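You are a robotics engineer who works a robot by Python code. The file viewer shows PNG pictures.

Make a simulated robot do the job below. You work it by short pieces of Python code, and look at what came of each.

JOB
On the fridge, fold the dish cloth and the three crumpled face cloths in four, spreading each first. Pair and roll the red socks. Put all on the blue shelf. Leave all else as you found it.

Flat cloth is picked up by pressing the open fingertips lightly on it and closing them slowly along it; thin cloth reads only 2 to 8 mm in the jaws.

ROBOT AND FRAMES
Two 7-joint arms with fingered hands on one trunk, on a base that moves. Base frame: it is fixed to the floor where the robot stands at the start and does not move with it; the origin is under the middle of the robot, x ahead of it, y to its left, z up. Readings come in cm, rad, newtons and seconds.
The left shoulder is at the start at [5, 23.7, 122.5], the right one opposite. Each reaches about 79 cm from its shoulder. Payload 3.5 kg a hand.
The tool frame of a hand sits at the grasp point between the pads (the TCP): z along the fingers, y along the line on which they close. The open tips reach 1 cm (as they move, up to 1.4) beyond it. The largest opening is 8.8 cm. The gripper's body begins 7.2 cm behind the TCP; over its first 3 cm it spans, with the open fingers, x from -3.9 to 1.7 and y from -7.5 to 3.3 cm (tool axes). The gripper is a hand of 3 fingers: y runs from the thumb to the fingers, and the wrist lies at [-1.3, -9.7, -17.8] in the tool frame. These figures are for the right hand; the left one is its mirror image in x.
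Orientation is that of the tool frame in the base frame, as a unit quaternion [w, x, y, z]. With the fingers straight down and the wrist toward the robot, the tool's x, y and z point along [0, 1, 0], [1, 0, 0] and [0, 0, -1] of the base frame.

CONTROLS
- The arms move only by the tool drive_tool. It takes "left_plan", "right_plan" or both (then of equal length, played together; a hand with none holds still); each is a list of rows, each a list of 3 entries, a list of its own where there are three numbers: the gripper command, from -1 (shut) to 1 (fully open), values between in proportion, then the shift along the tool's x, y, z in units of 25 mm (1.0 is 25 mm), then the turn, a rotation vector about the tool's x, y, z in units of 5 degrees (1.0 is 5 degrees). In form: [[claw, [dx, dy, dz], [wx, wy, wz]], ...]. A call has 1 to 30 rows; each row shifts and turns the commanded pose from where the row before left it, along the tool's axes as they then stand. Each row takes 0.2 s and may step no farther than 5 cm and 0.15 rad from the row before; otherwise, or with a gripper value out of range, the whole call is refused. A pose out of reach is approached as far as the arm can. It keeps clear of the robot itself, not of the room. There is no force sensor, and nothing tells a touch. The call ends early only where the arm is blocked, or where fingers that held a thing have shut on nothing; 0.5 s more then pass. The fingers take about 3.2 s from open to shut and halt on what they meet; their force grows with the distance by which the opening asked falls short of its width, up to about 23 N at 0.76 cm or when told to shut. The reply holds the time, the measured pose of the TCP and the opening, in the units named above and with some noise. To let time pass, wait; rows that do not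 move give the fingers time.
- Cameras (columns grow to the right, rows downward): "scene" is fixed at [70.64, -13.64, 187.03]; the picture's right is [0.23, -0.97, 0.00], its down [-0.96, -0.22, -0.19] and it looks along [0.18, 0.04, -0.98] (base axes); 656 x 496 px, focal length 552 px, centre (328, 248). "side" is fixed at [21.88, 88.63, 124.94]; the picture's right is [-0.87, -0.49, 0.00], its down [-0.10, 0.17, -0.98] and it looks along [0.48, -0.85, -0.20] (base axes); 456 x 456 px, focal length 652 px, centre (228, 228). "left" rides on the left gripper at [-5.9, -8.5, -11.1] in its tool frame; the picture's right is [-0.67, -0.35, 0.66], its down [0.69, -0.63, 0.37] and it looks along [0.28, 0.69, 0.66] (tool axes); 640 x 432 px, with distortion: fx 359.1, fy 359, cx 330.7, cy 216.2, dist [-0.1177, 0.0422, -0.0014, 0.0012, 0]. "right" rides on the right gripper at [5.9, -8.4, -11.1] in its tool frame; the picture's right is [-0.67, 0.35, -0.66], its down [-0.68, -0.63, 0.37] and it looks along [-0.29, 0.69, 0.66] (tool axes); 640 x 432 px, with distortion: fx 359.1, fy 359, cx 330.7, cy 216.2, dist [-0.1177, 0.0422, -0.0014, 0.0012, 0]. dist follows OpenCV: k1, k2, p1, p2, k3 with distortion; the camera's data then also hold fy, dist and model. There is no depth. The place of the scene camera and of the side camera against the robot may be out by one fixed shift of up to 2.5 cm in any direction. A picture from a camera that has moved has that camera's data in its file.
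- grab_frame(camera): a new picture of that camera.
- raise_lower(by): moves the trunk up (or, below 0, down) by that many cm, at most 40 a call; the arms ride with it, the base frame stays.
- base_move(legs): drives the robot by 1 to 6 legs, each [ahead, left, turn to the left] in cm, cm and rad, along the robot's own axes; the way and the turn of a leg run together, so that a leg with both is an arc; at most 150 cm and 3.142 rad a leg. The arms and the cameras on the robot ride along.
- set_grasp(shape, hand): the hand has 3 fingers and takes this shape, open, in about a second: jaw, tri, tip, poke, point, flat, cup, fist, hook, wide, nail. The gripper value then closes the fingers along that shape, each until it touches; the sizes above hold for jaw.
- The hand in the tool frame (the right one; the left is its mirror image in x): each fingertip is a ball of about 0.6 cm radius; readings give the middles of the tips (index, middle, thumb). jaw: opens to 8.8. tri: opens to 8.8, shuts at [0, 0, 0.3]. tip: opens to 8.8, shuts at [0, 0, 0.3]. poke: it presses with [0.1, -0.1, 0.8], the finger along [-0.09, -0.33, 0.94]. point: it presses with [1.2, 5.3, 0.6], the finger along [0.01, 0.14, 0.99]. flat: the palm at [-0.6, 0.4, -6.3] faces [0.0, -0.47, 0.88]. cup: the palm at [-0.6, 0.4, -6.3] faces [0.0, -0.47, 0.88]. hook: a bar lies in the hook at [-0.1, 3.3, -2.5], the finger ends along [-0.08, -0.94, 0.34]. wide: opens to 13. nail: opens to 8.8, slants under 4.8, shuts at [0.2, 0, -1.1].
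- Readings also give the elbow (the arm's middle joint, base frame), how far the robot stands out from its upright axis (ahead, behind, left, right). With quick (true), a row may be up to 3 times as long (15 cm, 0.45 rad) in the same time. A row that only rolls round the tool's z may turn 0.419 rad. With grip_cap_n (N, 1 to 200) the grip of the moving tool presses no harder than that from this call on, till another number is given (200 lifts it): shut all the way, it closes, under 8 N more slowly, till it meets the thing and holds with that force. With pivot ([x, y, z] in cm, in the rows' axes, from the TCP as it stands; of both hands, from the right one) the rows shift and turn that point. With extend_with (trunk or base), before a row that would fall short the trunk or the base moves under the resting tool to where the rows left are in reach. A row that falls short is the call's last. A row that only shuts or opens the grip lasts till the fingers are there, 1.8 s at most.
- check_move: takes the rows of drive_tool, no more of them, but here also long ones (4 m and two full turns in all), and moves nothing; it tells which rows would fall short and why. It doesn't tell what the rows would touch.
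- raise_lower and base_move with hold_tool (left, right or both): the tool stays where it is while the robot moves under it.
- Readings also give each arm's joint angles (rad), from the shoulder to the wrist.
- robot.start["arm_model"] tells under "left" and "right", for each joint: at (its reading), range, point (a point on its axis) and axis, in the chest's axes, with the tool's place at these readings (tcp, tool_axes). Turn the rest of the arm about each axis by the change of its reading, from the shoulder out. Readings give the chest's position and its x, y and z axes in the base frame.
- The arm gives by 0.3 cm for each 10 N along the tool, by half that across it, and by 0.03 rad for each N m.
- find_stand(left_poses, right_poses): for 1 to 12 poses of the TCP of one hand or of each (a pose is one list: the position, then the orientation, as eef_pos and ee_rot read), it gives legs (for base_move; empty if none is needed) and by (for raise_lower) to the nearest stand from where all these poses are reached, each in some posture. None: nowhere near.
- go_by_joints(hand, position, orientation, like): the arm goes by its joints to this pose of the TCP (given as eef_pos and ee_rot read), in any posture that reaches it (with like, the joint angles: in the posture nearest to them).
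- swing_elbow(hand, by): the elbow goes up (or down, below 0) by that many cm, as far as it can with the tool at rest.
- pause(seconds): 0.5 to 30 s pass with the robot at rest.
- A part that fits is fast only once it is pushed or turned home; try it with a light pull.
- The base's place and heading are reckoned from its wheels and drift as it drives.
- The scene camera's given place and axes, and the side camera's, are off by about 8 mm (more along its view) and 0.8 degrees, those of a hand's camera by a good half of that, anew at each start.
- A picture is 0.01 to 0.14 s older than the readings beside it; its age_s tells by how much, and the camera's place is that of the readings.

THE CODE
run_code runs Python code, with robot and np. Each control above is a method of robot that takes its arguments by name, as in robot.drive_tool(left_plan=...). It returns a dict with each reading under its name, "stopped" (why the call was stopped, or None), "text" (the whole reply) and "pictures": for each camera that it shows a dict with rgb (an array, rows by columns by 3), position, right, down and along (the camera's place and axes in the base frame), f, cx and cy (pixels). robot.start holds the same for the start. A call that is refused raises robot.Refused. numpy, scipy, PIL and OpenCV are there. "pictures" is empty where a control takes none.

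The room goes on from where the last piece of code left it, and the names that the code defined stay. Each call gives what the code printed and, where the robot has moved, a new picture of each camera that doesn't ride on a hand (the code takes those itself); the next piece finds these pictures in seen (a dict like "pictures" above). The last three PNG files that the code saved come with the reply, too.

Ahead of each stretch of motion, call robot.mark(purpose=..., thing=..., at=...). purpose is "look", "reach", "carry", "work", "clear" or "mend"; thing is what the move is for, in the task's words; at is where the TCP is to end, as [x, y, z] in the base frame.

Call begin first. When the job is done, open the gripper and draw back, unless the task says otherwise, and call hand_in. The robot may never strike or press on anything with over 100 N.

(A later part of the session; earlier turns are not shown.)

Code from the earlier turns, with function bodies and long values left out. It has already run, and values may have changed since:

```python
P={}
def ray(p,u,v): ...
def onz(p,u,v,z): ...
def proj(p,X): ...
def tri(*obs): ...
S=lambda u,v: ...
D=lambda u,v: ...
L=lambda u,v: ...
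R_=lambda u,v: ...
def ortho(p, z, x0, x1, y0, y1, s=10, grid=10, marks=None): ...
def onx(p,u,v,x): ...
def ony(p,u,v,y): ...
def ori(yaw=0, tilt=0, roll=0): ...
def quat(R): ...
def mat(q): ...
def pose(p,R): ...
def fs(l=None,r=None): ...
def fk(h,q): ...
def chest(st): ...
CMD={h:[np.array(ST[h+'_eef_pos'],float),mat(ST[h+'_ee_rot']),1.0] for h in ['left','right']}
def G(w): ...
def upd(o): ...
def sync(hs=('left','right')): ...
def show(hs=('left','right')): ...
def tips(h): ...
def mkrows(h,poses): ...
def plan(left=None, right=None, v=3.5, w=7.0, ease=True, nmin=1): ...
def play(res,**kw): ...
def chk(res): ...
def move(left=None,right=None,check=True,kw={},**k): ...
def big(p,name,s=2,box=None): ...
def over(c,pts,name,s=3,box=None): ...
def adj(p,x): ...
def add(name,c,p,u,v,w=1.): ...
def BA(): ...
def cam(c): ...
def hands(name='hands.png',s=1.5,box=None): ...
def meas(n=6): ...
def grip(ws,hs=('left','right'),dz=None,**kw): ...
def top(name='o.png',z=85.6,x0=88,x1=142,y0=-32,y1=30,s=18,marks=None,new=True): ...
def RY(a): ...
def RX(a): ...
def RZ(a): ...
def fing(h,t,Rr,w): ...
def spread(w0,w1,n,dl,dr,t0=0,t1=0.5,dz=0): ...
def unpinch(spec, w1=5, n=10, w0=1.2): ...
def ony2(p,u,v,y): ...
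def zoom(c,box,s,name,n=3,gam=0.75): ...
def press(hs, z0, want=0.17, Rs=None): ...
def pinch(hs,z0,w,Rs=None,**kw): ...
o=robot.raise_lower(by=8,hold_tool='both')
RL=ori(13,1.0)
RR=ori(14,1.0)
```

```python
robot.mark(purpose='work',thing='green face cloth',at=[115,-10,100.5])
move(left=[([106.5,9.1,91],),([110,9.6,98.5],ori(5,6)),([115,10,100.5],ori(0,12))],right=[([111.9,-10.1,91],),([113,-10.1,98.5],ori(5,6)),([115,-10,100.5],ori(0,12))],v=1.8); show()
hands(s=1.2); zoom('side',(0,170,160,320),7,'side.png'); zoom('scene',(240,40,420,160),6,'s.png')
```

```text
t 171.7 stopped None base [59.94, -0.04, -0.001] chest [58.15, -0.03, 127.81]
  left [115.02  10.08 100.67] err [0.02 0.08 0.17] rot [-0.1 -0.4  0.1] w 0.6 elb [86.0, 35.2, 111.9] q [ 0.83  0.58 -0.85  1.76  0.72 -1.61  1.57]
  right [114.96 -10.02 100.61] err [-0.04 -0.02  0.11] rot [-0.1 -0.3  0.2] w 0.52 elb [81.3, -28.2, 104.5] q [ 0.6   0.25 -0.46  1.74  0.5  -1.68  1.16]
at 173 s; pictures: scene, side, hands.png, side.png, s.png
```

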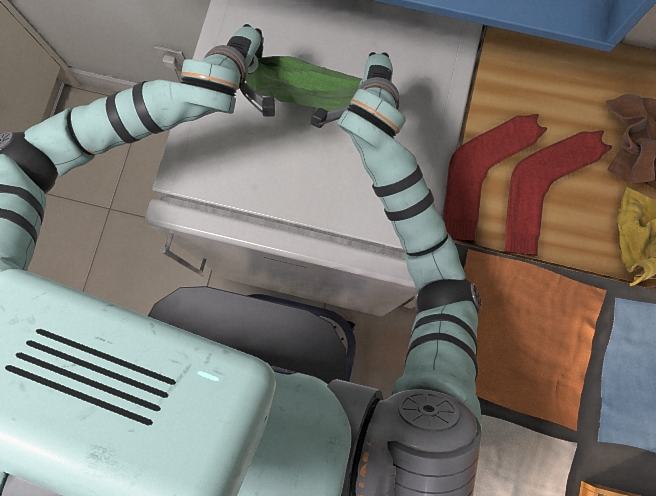

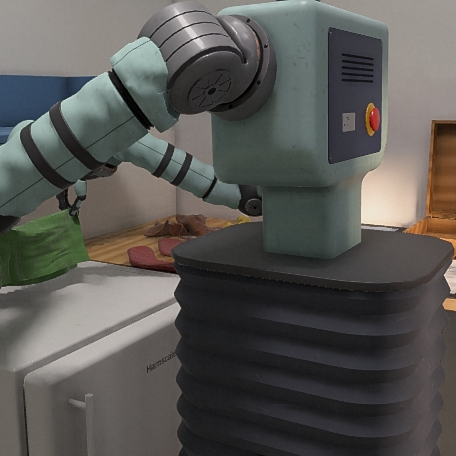

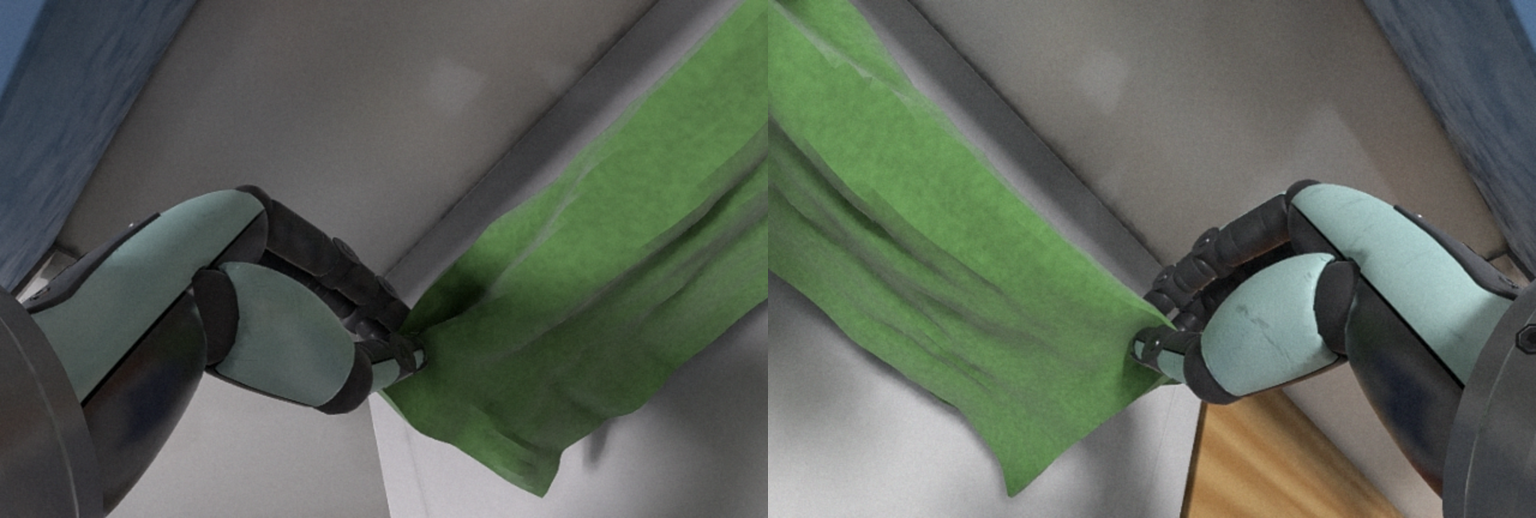

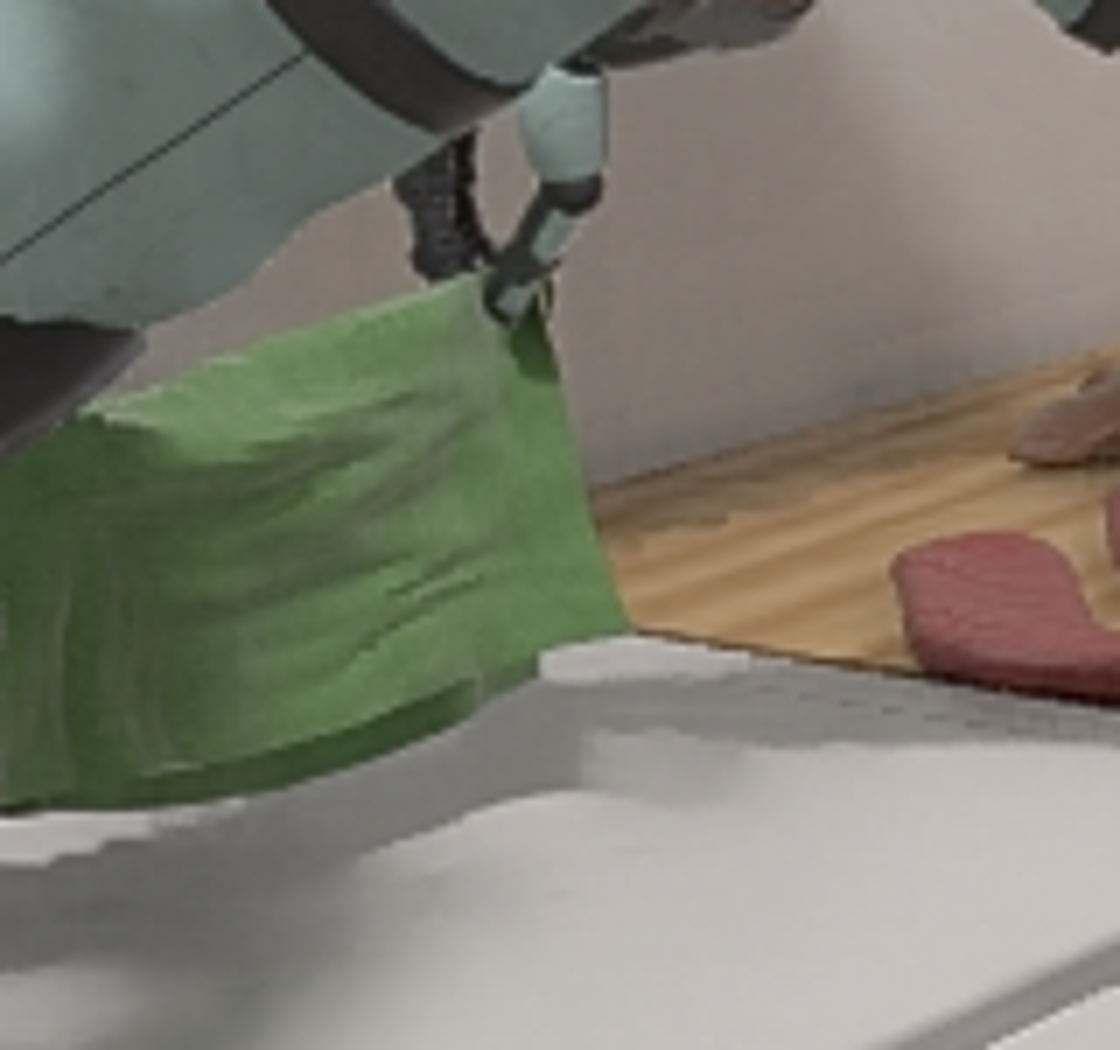

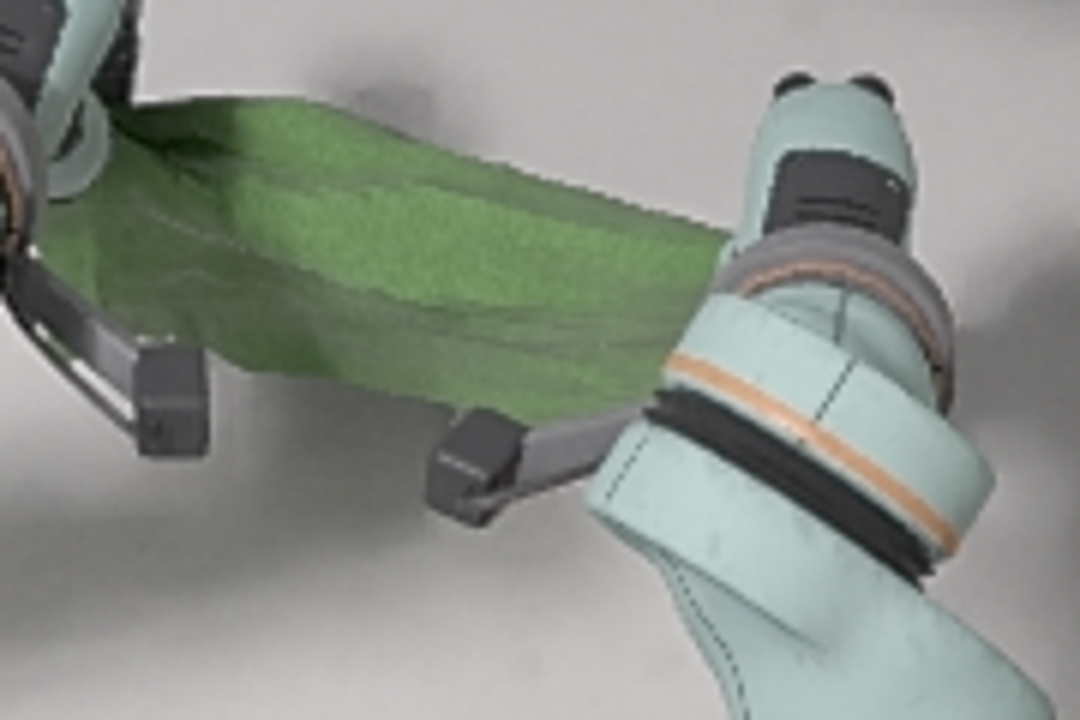

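```python
robot.mark(purpose='work',thing='green face cloth',at=[100,-10,86.8])
move(left=[([111,10,97.3],ori(0,18)),([105,10,91],ori(0,28)),([100.5,10,86.8],ori(0,35))],right=[([111,-10,97.3],ori(0,18)),([105,-10,91],ori(0,28)),([100.5,-10,86.8],ori(0,35))],v=1.6); show()
top('o0.png',z=85.9,x0=88,x1=125,y0=-20,y1=20,s=24)
robot.mark(purpose='clear',thing='green face cloth',at=[100,-12,92])
move(left=[([100.8,10,87.3],None,G(2.2))],right=[([100.8,-10,87.3],None,G(2.2))],nmin=4,ease=False)
move(left=[([98.5,10,88.5],ori(0,33)),([99,12,92.5],ori(-35,12),G(4.5))],right=[([98.5,-10,88.5],ori(0,33)),([101,-20,94],ori(20,10),G(4.5))],v=2.5); show()
top(z=85.9,x0=88,x1=125,y0=-20,y1=20,s=24); hands(s=1.2)
```

```text
t 176.7 stopped None base [59.94, -0.04, -0.001] chest [57.95, -0.05, 127.77]
  left [100.49  10.07  86.96] err [-0.01  0.07  0.16] rot [-0.  -0.2 -0.2] w 0.56 elb [73.3, 37.8, 103.2] q [ 0.36  0.59 -1.24  1.87 -0.36 -1.49  2.07]
  right [100.52 -10.11  86.9 ] err [ 0.02 -0.11  0.1 ] rot [ 0.  -0.1 -0.2] w 0.5 elb [64.3, -33.5, 99.1] q [ 0.05  0.39 -0.87  1.85 -0.63 -1.11  1.66]
t 180.9 stopped None base [59.94, -0.04, -0.001] chest [58.04, -0.08, 127.83]
  left [99.06 12.09 92.59] err [0.06 0.09 0.09] rot [-0.1 -0.  -0.2] w 4.4 elb [80.6, 46.4, 118.1] q [ 0.81  1.06 -1.39  2.16  0.36 -0.88  1.45]
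  right [100.97 -20.05  94.02] err [-0.03 -0.05  0.02] rot [-0.1 -0.2 -0.1] w 4.34 elb [70.7, -47.4, 110.6] q [ 0.28  0.97 -0.68  2.18  0.66 -1.12  1.06]
at 181 s; pictures: scene, side, o0.png, o.png, hands.png
```

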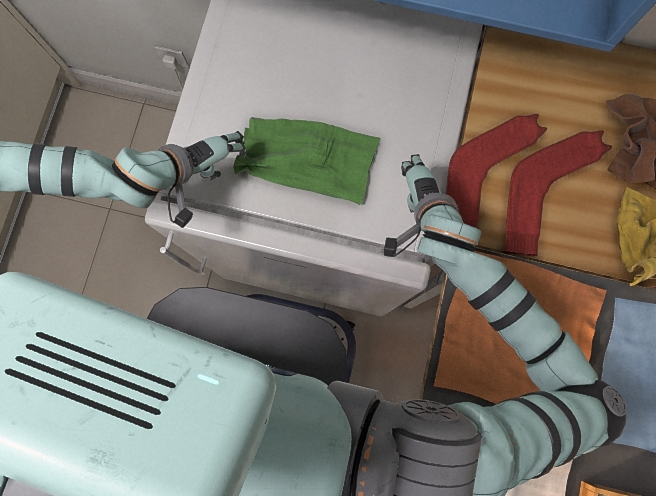

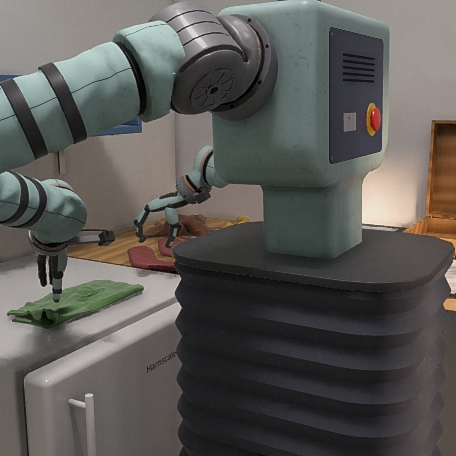

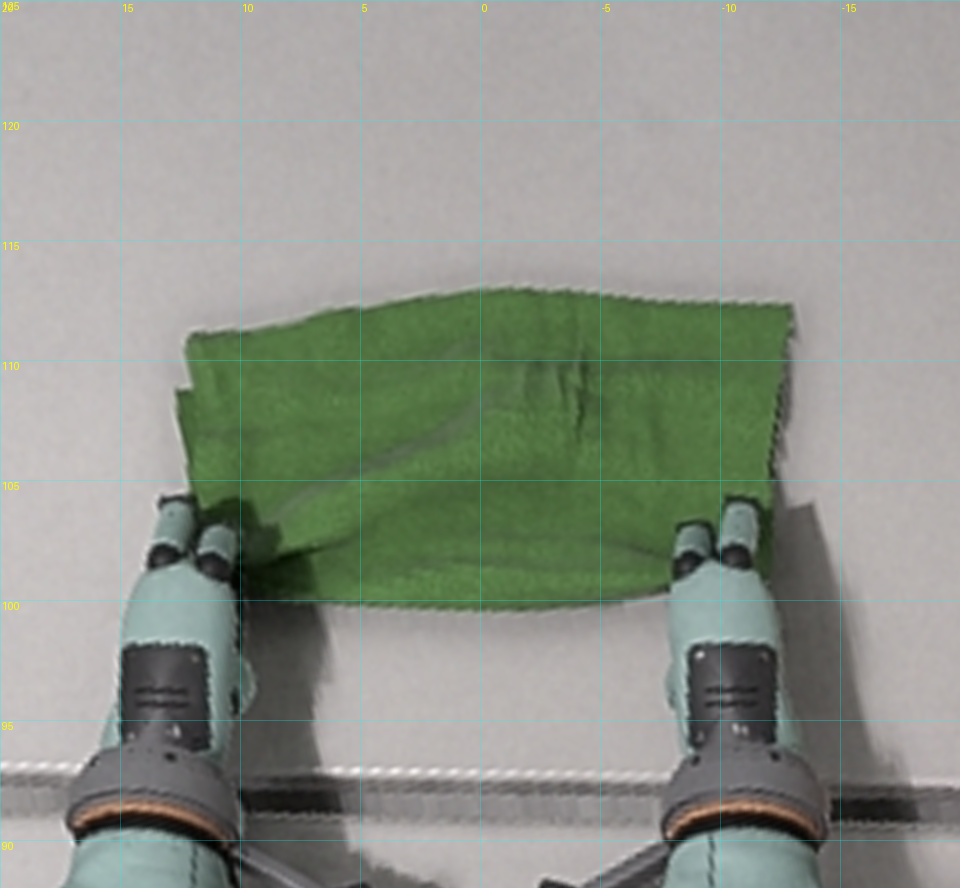

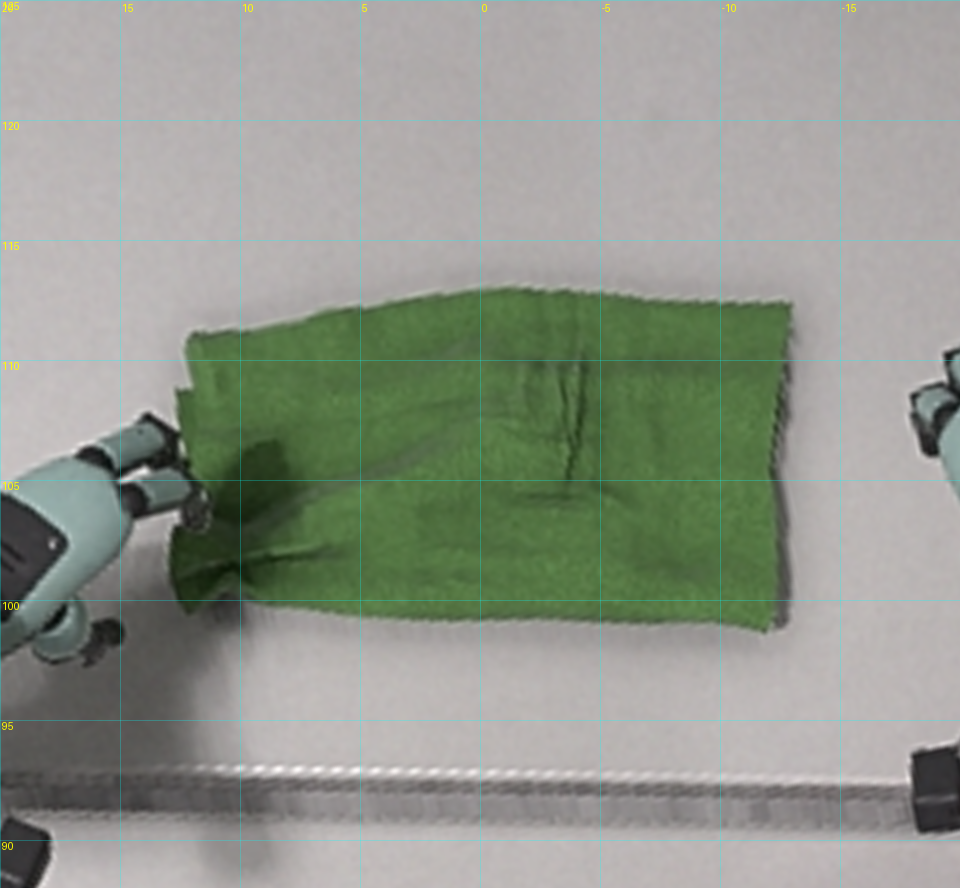

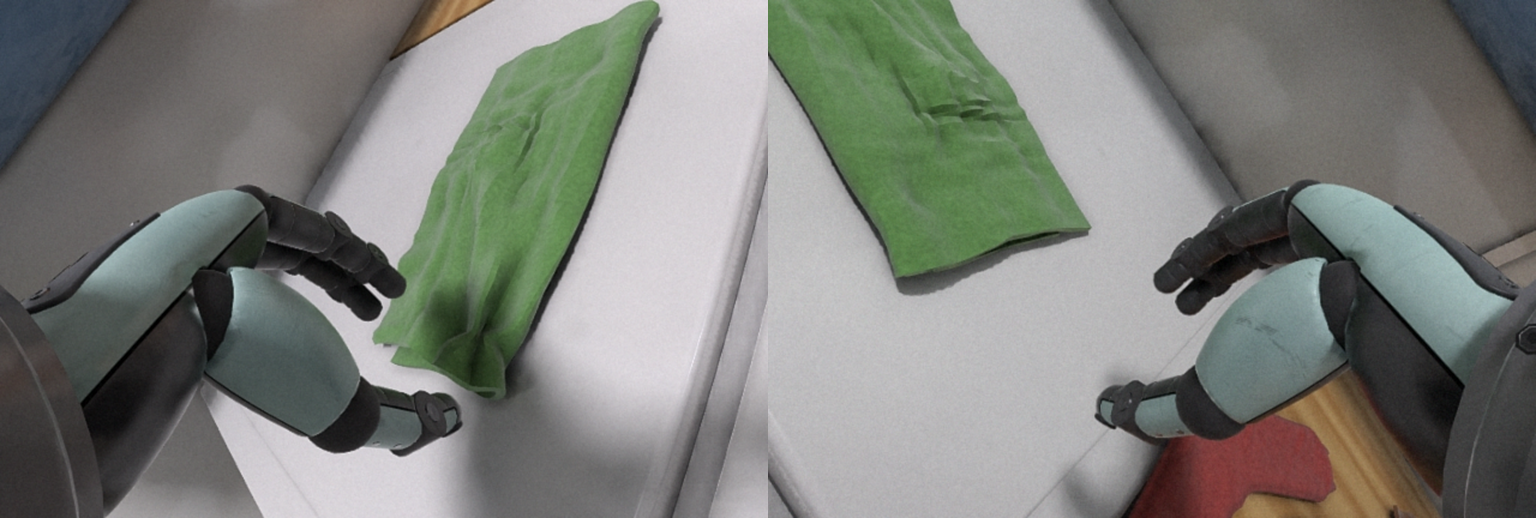

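```python
robot.mark(purpose='reach',thing='green face cloth',at=[109.3,0.1,86.3])
RL=ori(-90,1.0); RR=ori(90,1.3)
move(left=[([101,4,91],ori(-80,3)),([101.7,0.2,87.6],RL)],right=[([108,-5,91],ori(75,3)),([109.4,0.0,87.6],RR)],v=3); show()
pinch(['left','right'],{'left':86.25,'right':86.15},4.5)
top('o0.png',z=85.9,x0=88,x1=125,y0=-20,y1=20,s=24)
robot.mark(purpose='work',thing='green face cloth',at=[109,-8,100.5])
move(left=[([101.6,0,91],),([101.3,-3,98.5],),([101,-8,100.5],)],right=[([109.3,0,91],),([109.1,-3,98.5],RY(3)@RR),([109,-8,100.5],RY(5)@RR)],v=1.8); show()
hands(s=1.2); zoom('side',(40,170,170,310),8,'side.png')
```

```text
t 184.3 stopped None base [59.94, -0.04, -0.001] chest [58.25, -0.08, 127.8]
  left [101.82   0.22  87.68] err [0.12 0.02 0.08] rot [-0.  -0.2 -0.3] w 4.4 elb [94.2, 23.0, 129.8] q [ 1.67  0.37 -2.36  1.46  0.67  0.31  0.77]
  right [109.44  -0.09  87.7 ] err [ 0.04 -0.09  0.1 ] rot [ 0.2 -0.1 -0.2] w 4.34 elb [89.0, -28.0, 112.9] q [ 0.99  0.37 -1.08  1.03  1.92 -1.09 -0.74]
  press {'left': (86.53, np.float64(0.28)), 'right': (86.37, np.float64(0.22))}
  tips left [[101.31, -2.63, 86.26], [102.73, -2.61, 86.31], [101.79, 3.2, 86.3]]
  tips right [[108.89, 2.8, 86.17], [110.28, 2.72, 86.14], [109.41, -2.95, 86.02]]
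t 188.3 stopped None base [59.94, -0.04, -0.001] chest [58.12, -0.09, 127.8]
  left [101.79   0.21  86.5 ] err [0.09 0.01 0.27] rot [-0.1 -0.2 -0.2] w 1.04 elb [94.2, 23.0, 128.6] q [ 1.63  0.35 -2.36  1.42  0.66  0.31  0.76]
  right [109.39  -0.06  86.29] err [-0.01 -0.06  0.24] rot [ 0.3 -0.1 -0.3] w 0.94 elb [88.7, -27.2, 112.3] q [ 0.97  0.34 -1.07  0.97  1.92 -1.08 -0.79]
   [[-0.16, 0.9, 0.32], [0.86, 1.02, 0.19], [0.19, -0.7, 0.15]]
   [[0.92, 0.88, 0.26], [-0.85, 0.99, 0.14], [0.33, -0.5, -0.05]]
t 191.9 stopped None base [59.94, -0.04, -0.001] chest [58.22, -0.19, 127.79]
  left [100.98  -7.96 100.63] err [-0.02  0.04  0.13] rot [ 0.1 -0.1 -0.2] w 1.0 elb [91.3, 16.4, 141.0] q [ 2.08  0.27 -2.36  1.59  0.74  0.36  1.03]
  right [108.95  -8.13 100.64] err [-0.05 -0.13  0.14] rot [-0.  -0.  -0.1] w 0.62 elb [88.3, -38.7, 119.7] q [ 1.06  0.78 -1.03  1.53  2.   -1.18 -0.5 ]
at 193 s; pictures: scene, side, o0.png, hands.png, side.png
```

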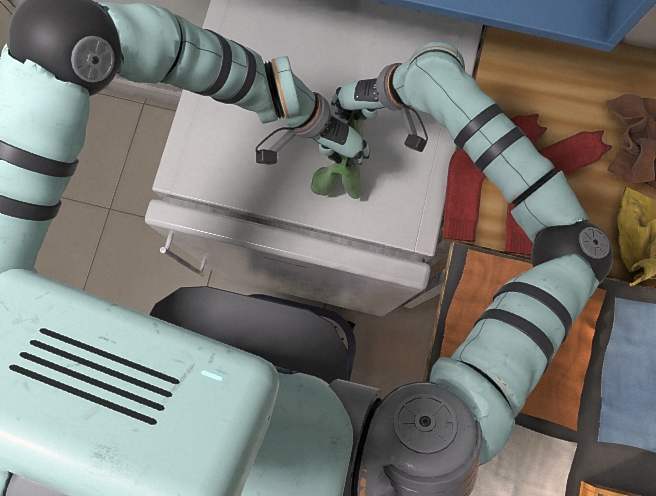

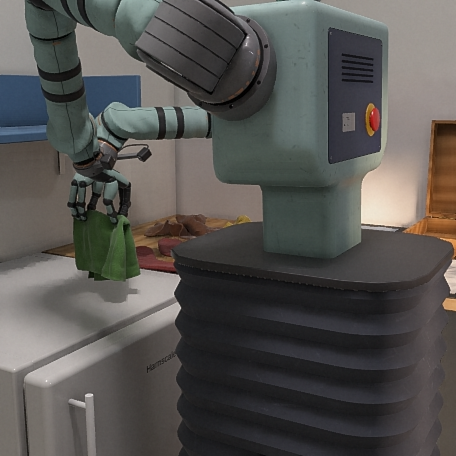

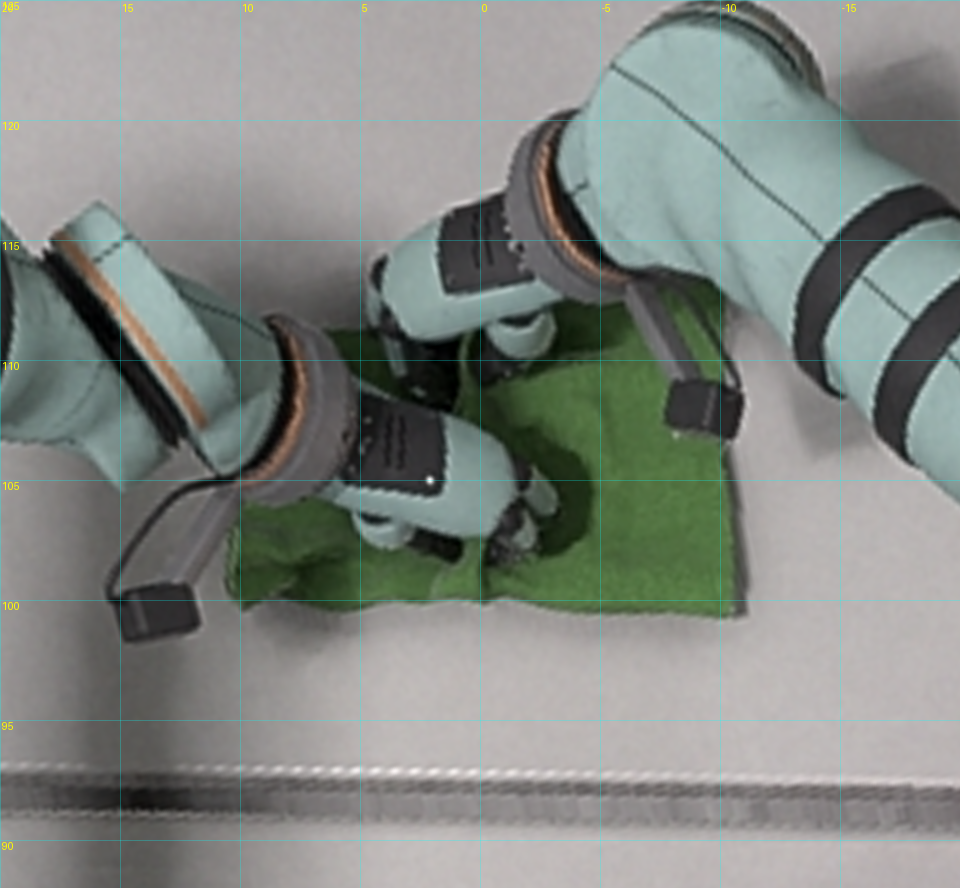

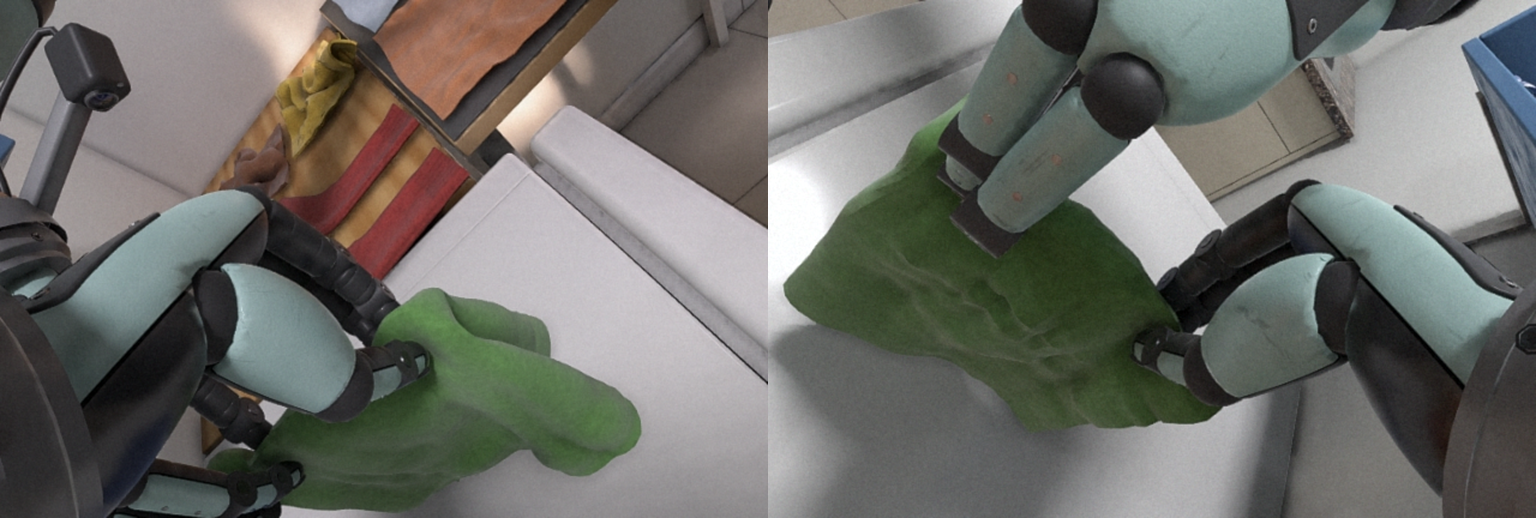

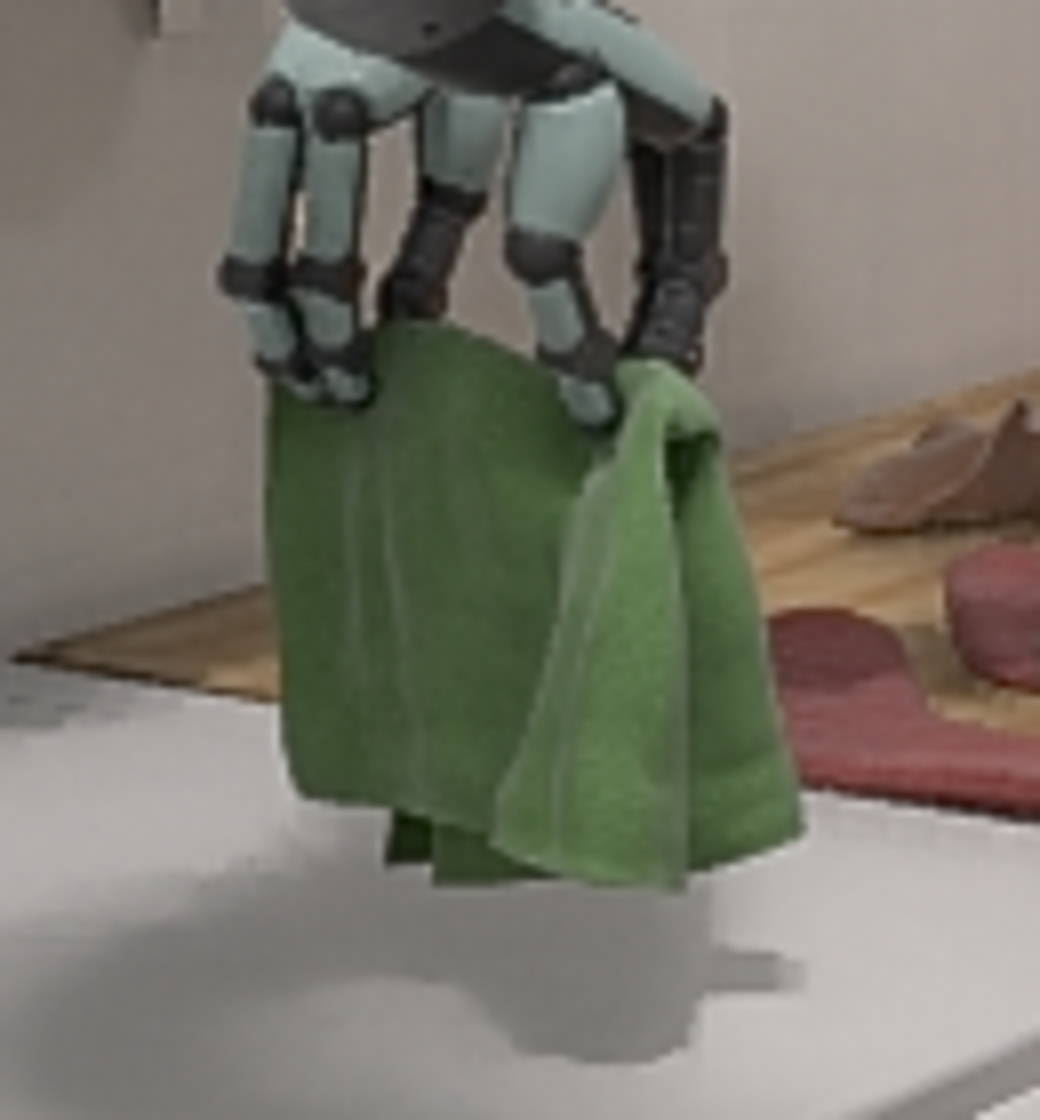

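```python
robot.mark(purpose='work',thing='green face cloth',at=[109,-11,87])
move(left=[([101,3,100.3],)],right=[([109.2,3,100.3],)],v=2)
move(left=[([101,-1,97.3],RX(6)@RL),([101,-6.5,91.3],RX(15)@RL),([101,-11,87.1],RX(22)@RL)],right=[([109.2,-1,97.3],RX(8)@RY(3)@RR),([109.2,-6.5,91.3],RX(20)@RR),([109.2,-11,87.1],RX(30)@RR)],v=1.5); show()
robot.mark(purpose='clear',thing='green face cloth',at=[106,-18,92])
move(left=[([101,-10.8,87.7],None,G(2.4))],right=[([109.2,-10.8,87.6],None,G(2.4))],nmin=4,ease=False)
move(left=[([100.5,-11.5,91],RX(12)@RL),([99,0,96],ori(-75)),([100,14,95],ori(-60),G(4.5))],right=[([109.2,-13,89],RX(25)@RR),([107.5,-15,92],ori(90,12)),([106,-15,92],ori(90,5),G(4))],v=3); show()
top(z=86.2,x0=92,x1=120,y0=-20,y1=12,s=32); hands(s=1.2); zoom('side',(30,255,170,330),9,'side.png')
```

```text
t 200.7 stopped None base [59.94, -0.04, -0.001] chest [58.19, -0.19, 127.81]
  left [100.99 -11.07  87.27] err [-0.01 -0.07  0.17] rot [-0.1 -0.1 -0.1] w 0.92 elb [91.8, 14.8, 121.4] q [ 1.44  0.04 -1.78  1.02 -1.66  0.92  2.53]
  right [109.15 -11.05  87.26] err [-0.05 -0.05  0.16] rot [-0.2 -0.1  0.1] w 0.62 elb [84.01, -33.4, 108.4] q [ 0.72  0.47 -0.66  0.81  2.51 -1.44 -1.37]
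t 206.1 stopped None base [59.94, -0.04, -0.001] chest [58.16, -0.06, 127.7]
  left [100.02  14.05  95.05] err [0.02 0.05 0.05] rot [-0.2 -0.1  0. ] w 4.36 elb [78.8, 46.1, 114.9] q [ 0.64  0.99 -0.88  2.02 -2.32  1.06  2.82]
  right [105.97 -14.98  92.16] err [-0.03  0.02  0.16] rot [ 0.3 -0.2 -0.2] w 3.96 elb [83.1, -41.6, 113.8] q [ 0.77  0.81 -0.88  1.45  2.08 -1.23 -0.78]
at 206 s; pictures: scene, side, o.png, hands.png, side.png
```

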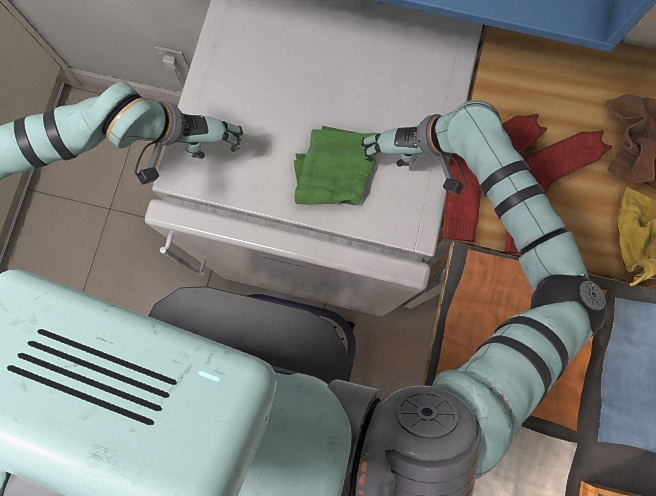

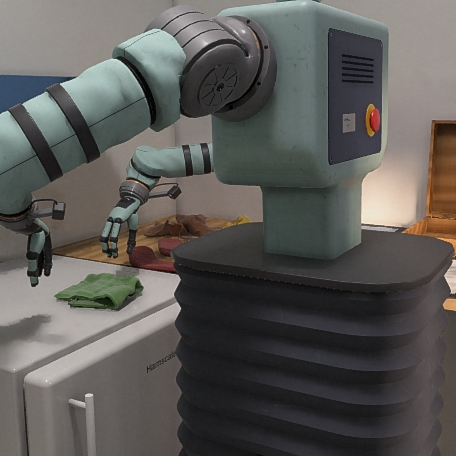

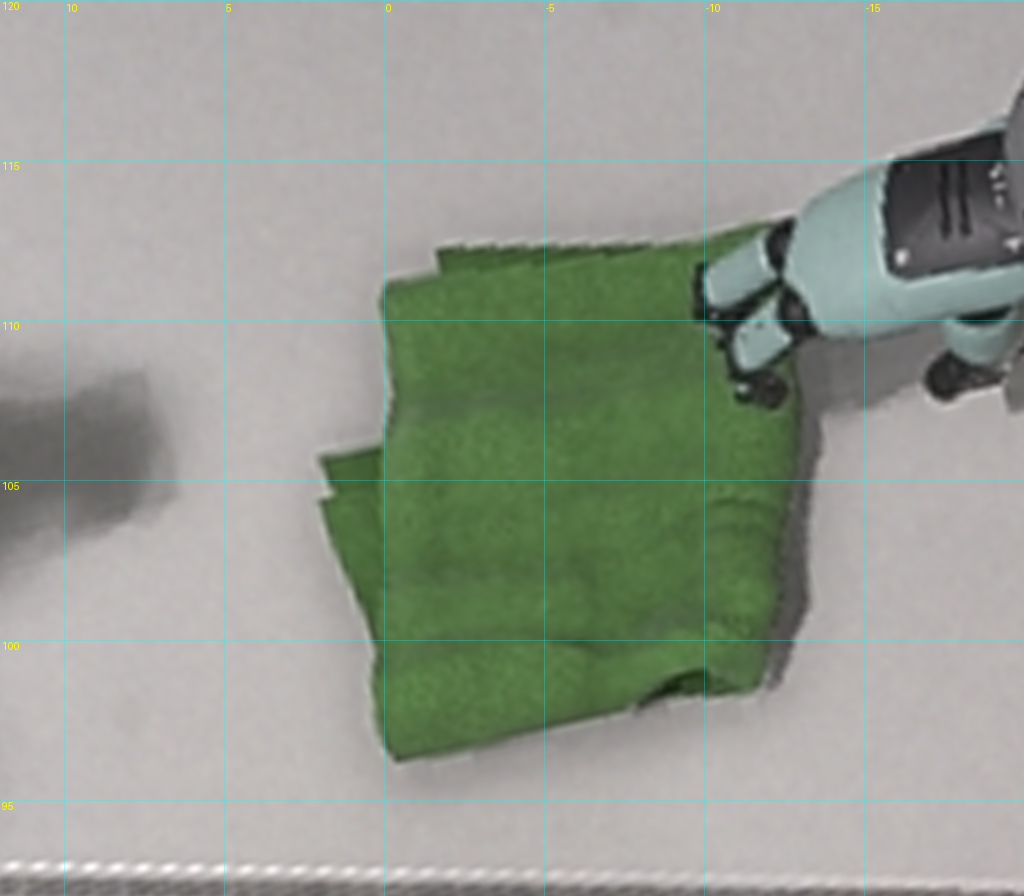

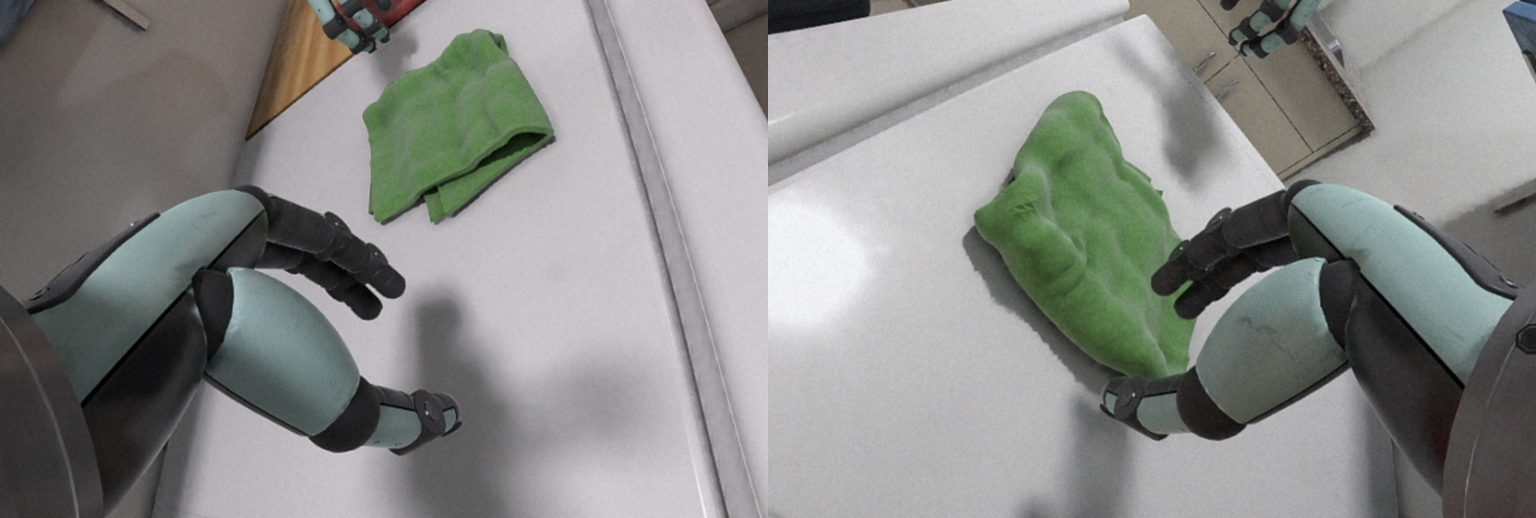

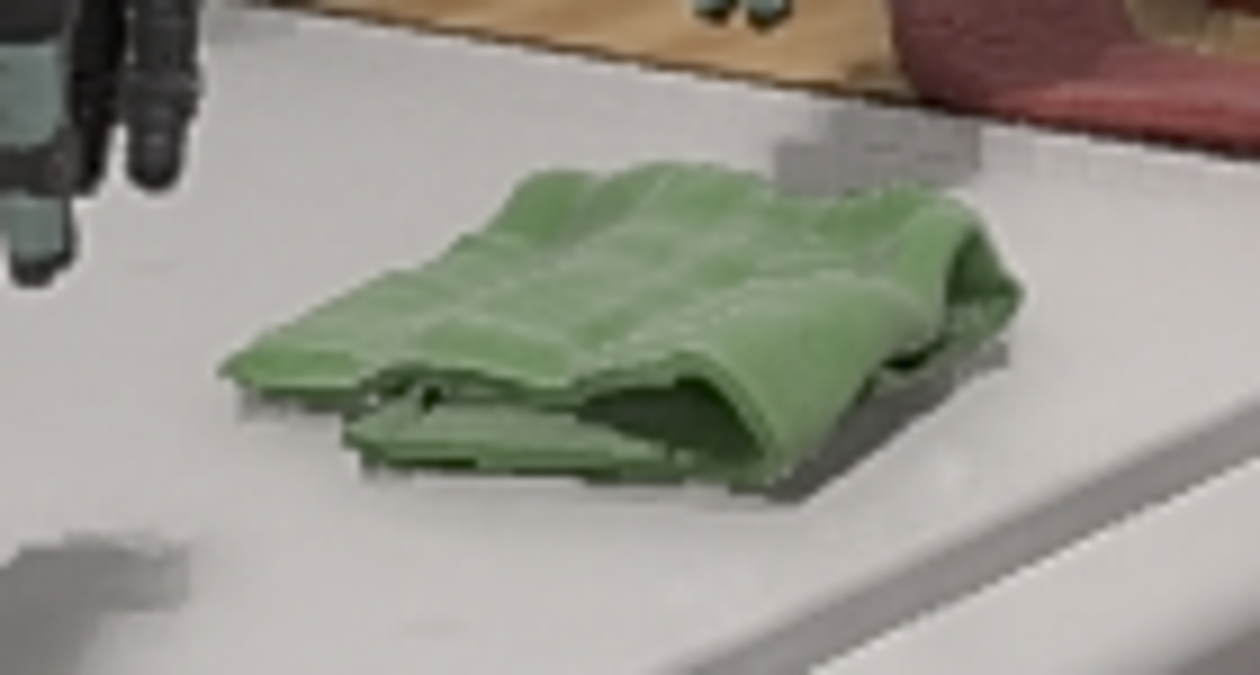

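```python
cam('scene'); 
uv=proj(P['scene'],[98.4,-11.7,86.2])[0]
print(tri((P['scene'],*uv),(P['right'],(975-768)/1.2,212/1.2),(P['side'],30+1020/9,255+290/9)))
zoom('right',(130,50,400,340),4,'r.png'); zoom('left',(290,10,480,200),6,'l.png')
```

```text
(array([ 98.3 , -11.76,  86.66]), array([0.06, 0.18, 0.16]))
at 206 s; pictures: r.png, l.png
```

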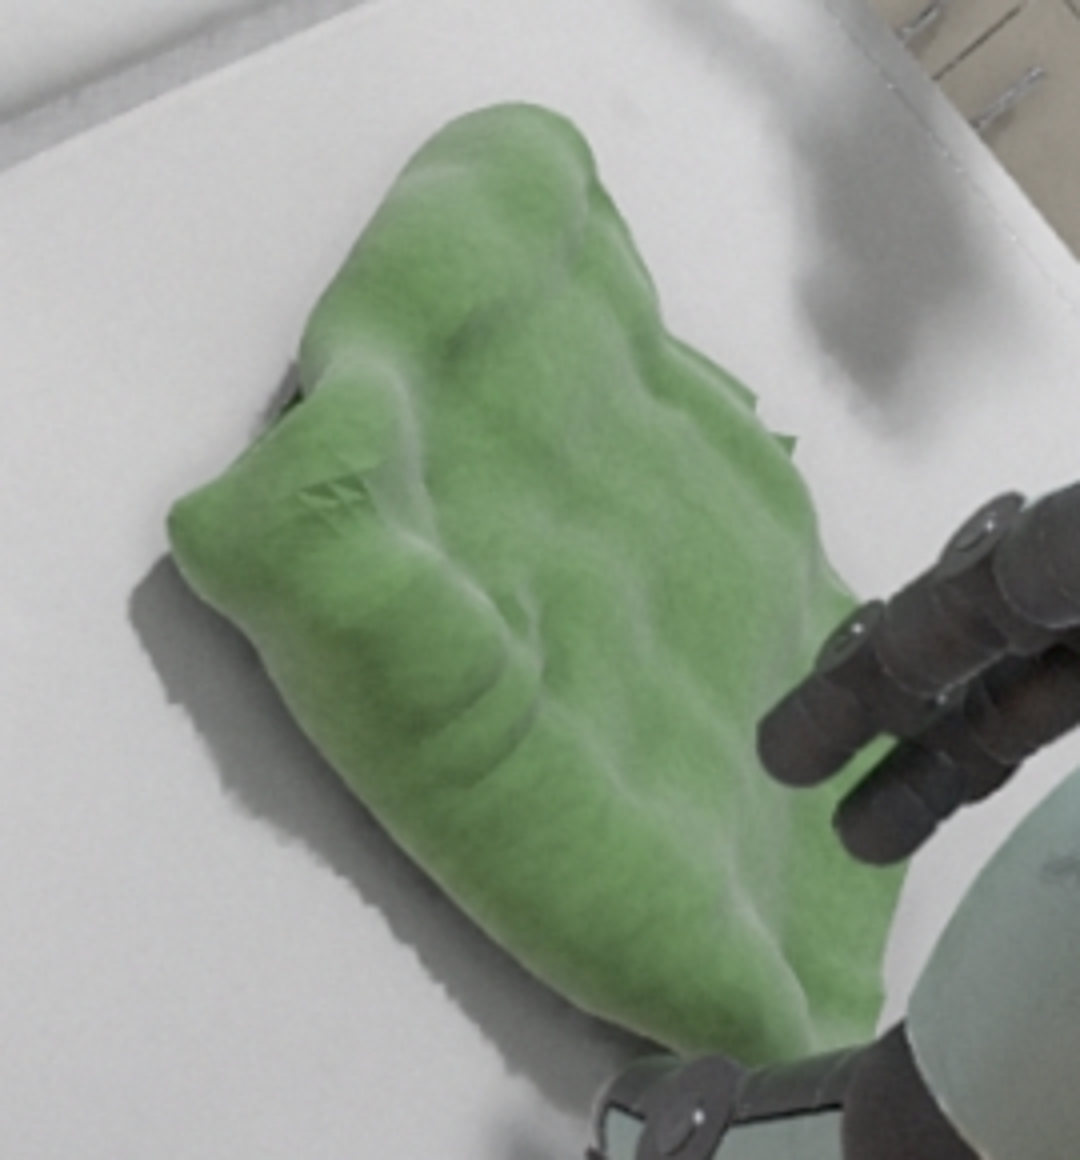

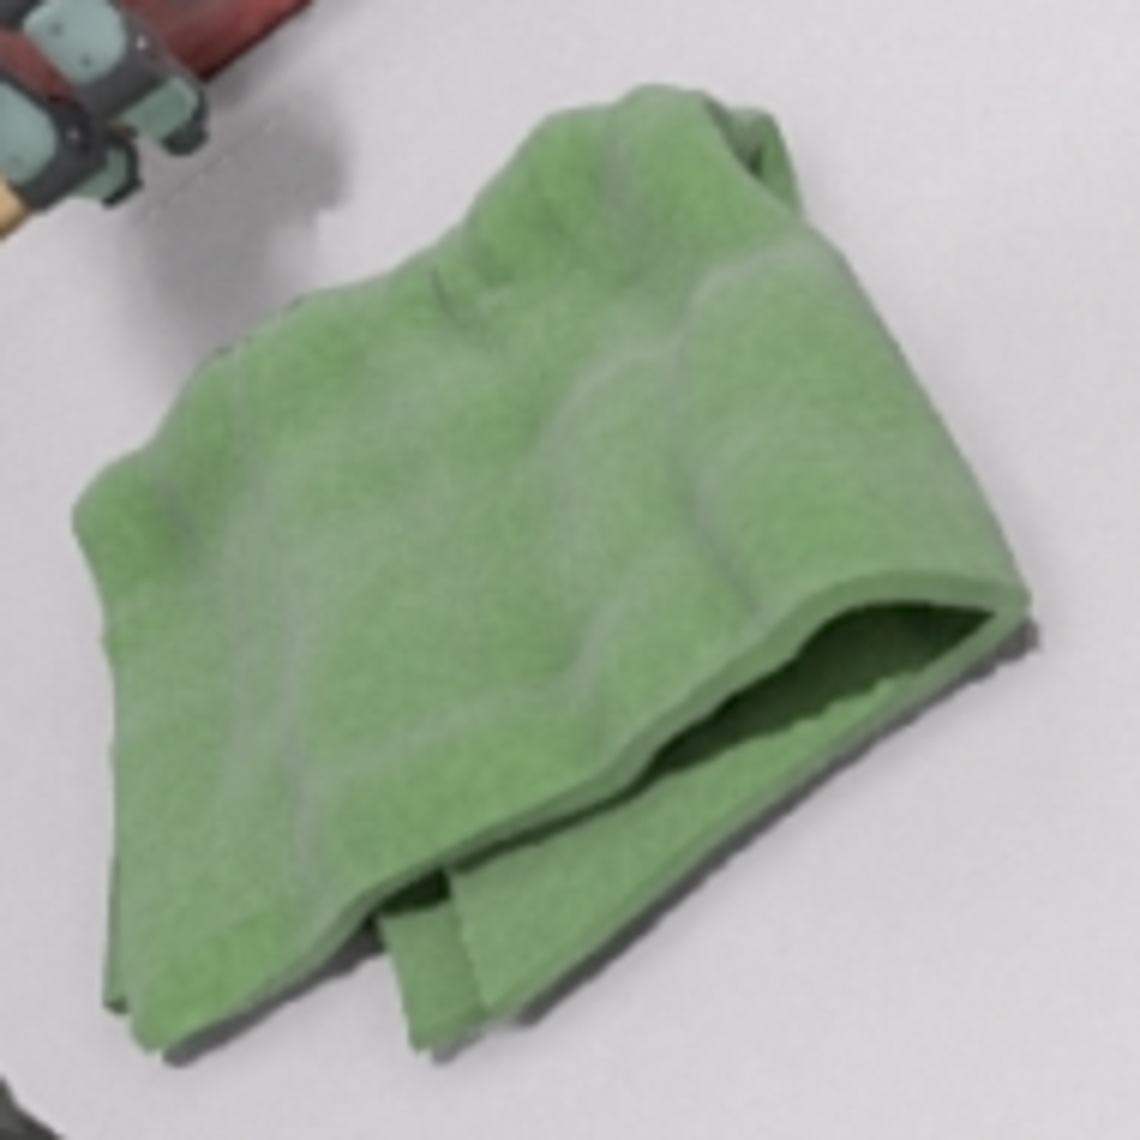

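```python
def thumb(h,t,Rr,w):
    f=np.array([0,-(0.62+w/2),0.15]); return (np.array(t,float)-Rr@f,Rr,G(w))
def U(a): return np.array([np.cos(np.radians(a)),np.sin(np.radians(a)),0])
robot.mark(purpose='reach',thing='green face cloth',at=[100.3,-9.5,87.3])
RR=ori(50,38); c=np.array([98.3,-11.8,85.68]); u=U(50)
move(right=[thumb('right',c-2.5*u+[0,0,2.5],RR,3.6),thumb('right',c-1.5*u+[0,0,.1],RR,3.6),thumb('right',c+1.2*u,RR,3.6)],v=1.2,w=6); show(['right']); print(tips('right'))
zoom('right',(120,100,480,432),3,'r0.png',n=1)
p=CMD['right'][0]; d=RR@np.array([0,-0.7,0])
play({'right':[(p+d*s,RR,G(w)) for s,w in [(.2,3.1),(.4,2.6),(.6,2.1),(.8,1.6),(1,0),(1,0)]]}); show(['right'])
zoom('right',(120,100,480,432),3,'r.png',n=1)
robot.mark(purpose='carry',thing='green face cloth',at=[122.5,-12.5,118.7])
move(right=[([101.5,-8,93],ori(50,25)),([106,-5,106],ori(48,10))],v=1.8); show(['right'])
zoom('side',(40,140,190,310),7,'side.png')
```

```text
t 210.1 stopped None base [59.94, -0.04, -0.001] chest [58.05, -0.04, 127.7]
  right [100.2   -9.48  87.43] err [-0.04  0.01  0.14] rot [ 0.1 -0.1  0. ] w 3.7 elb [65.9, -40.1, 102.3] q [ 0.08  0.62 -0.63  1.75  1.7  -0.29 -1.07]
[[101.18  -7.59  88.65]
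 [102.12  -8.53  88.71]
 [ 99.06 -10.92  85.73]]
t 211.8 stopped None base [59.94, -0.04, -0.001] chest [58.03, -0.03, 127.7]
  right [99.88 -9.96 86.96] err [-0.   -0.05  0.1 ] rot [ 0.  -0.1 -0.1] w 1.32 elb [65.1, -39.9, 102.1] q [ 0.06  0.61 -0.6   1.74  1.75 -0.32 -1.14]
t 215.1 stopped None base [59.94, -0.04, -0.001] chest [58.12, -0.0, 127.82]
  right [105.94  -4.98 106.14] err [-0.06  0.02  0.14] rot [-0.2 -0.3 -0. ] w 0.28 elb [82.9, -35.5, 108.5] q [ 0.67  0.52 -0.52  2.    1.25 -1.57  0.62]
at 215 s; pictures: scene, side, r0.png, r.png, side.png
```

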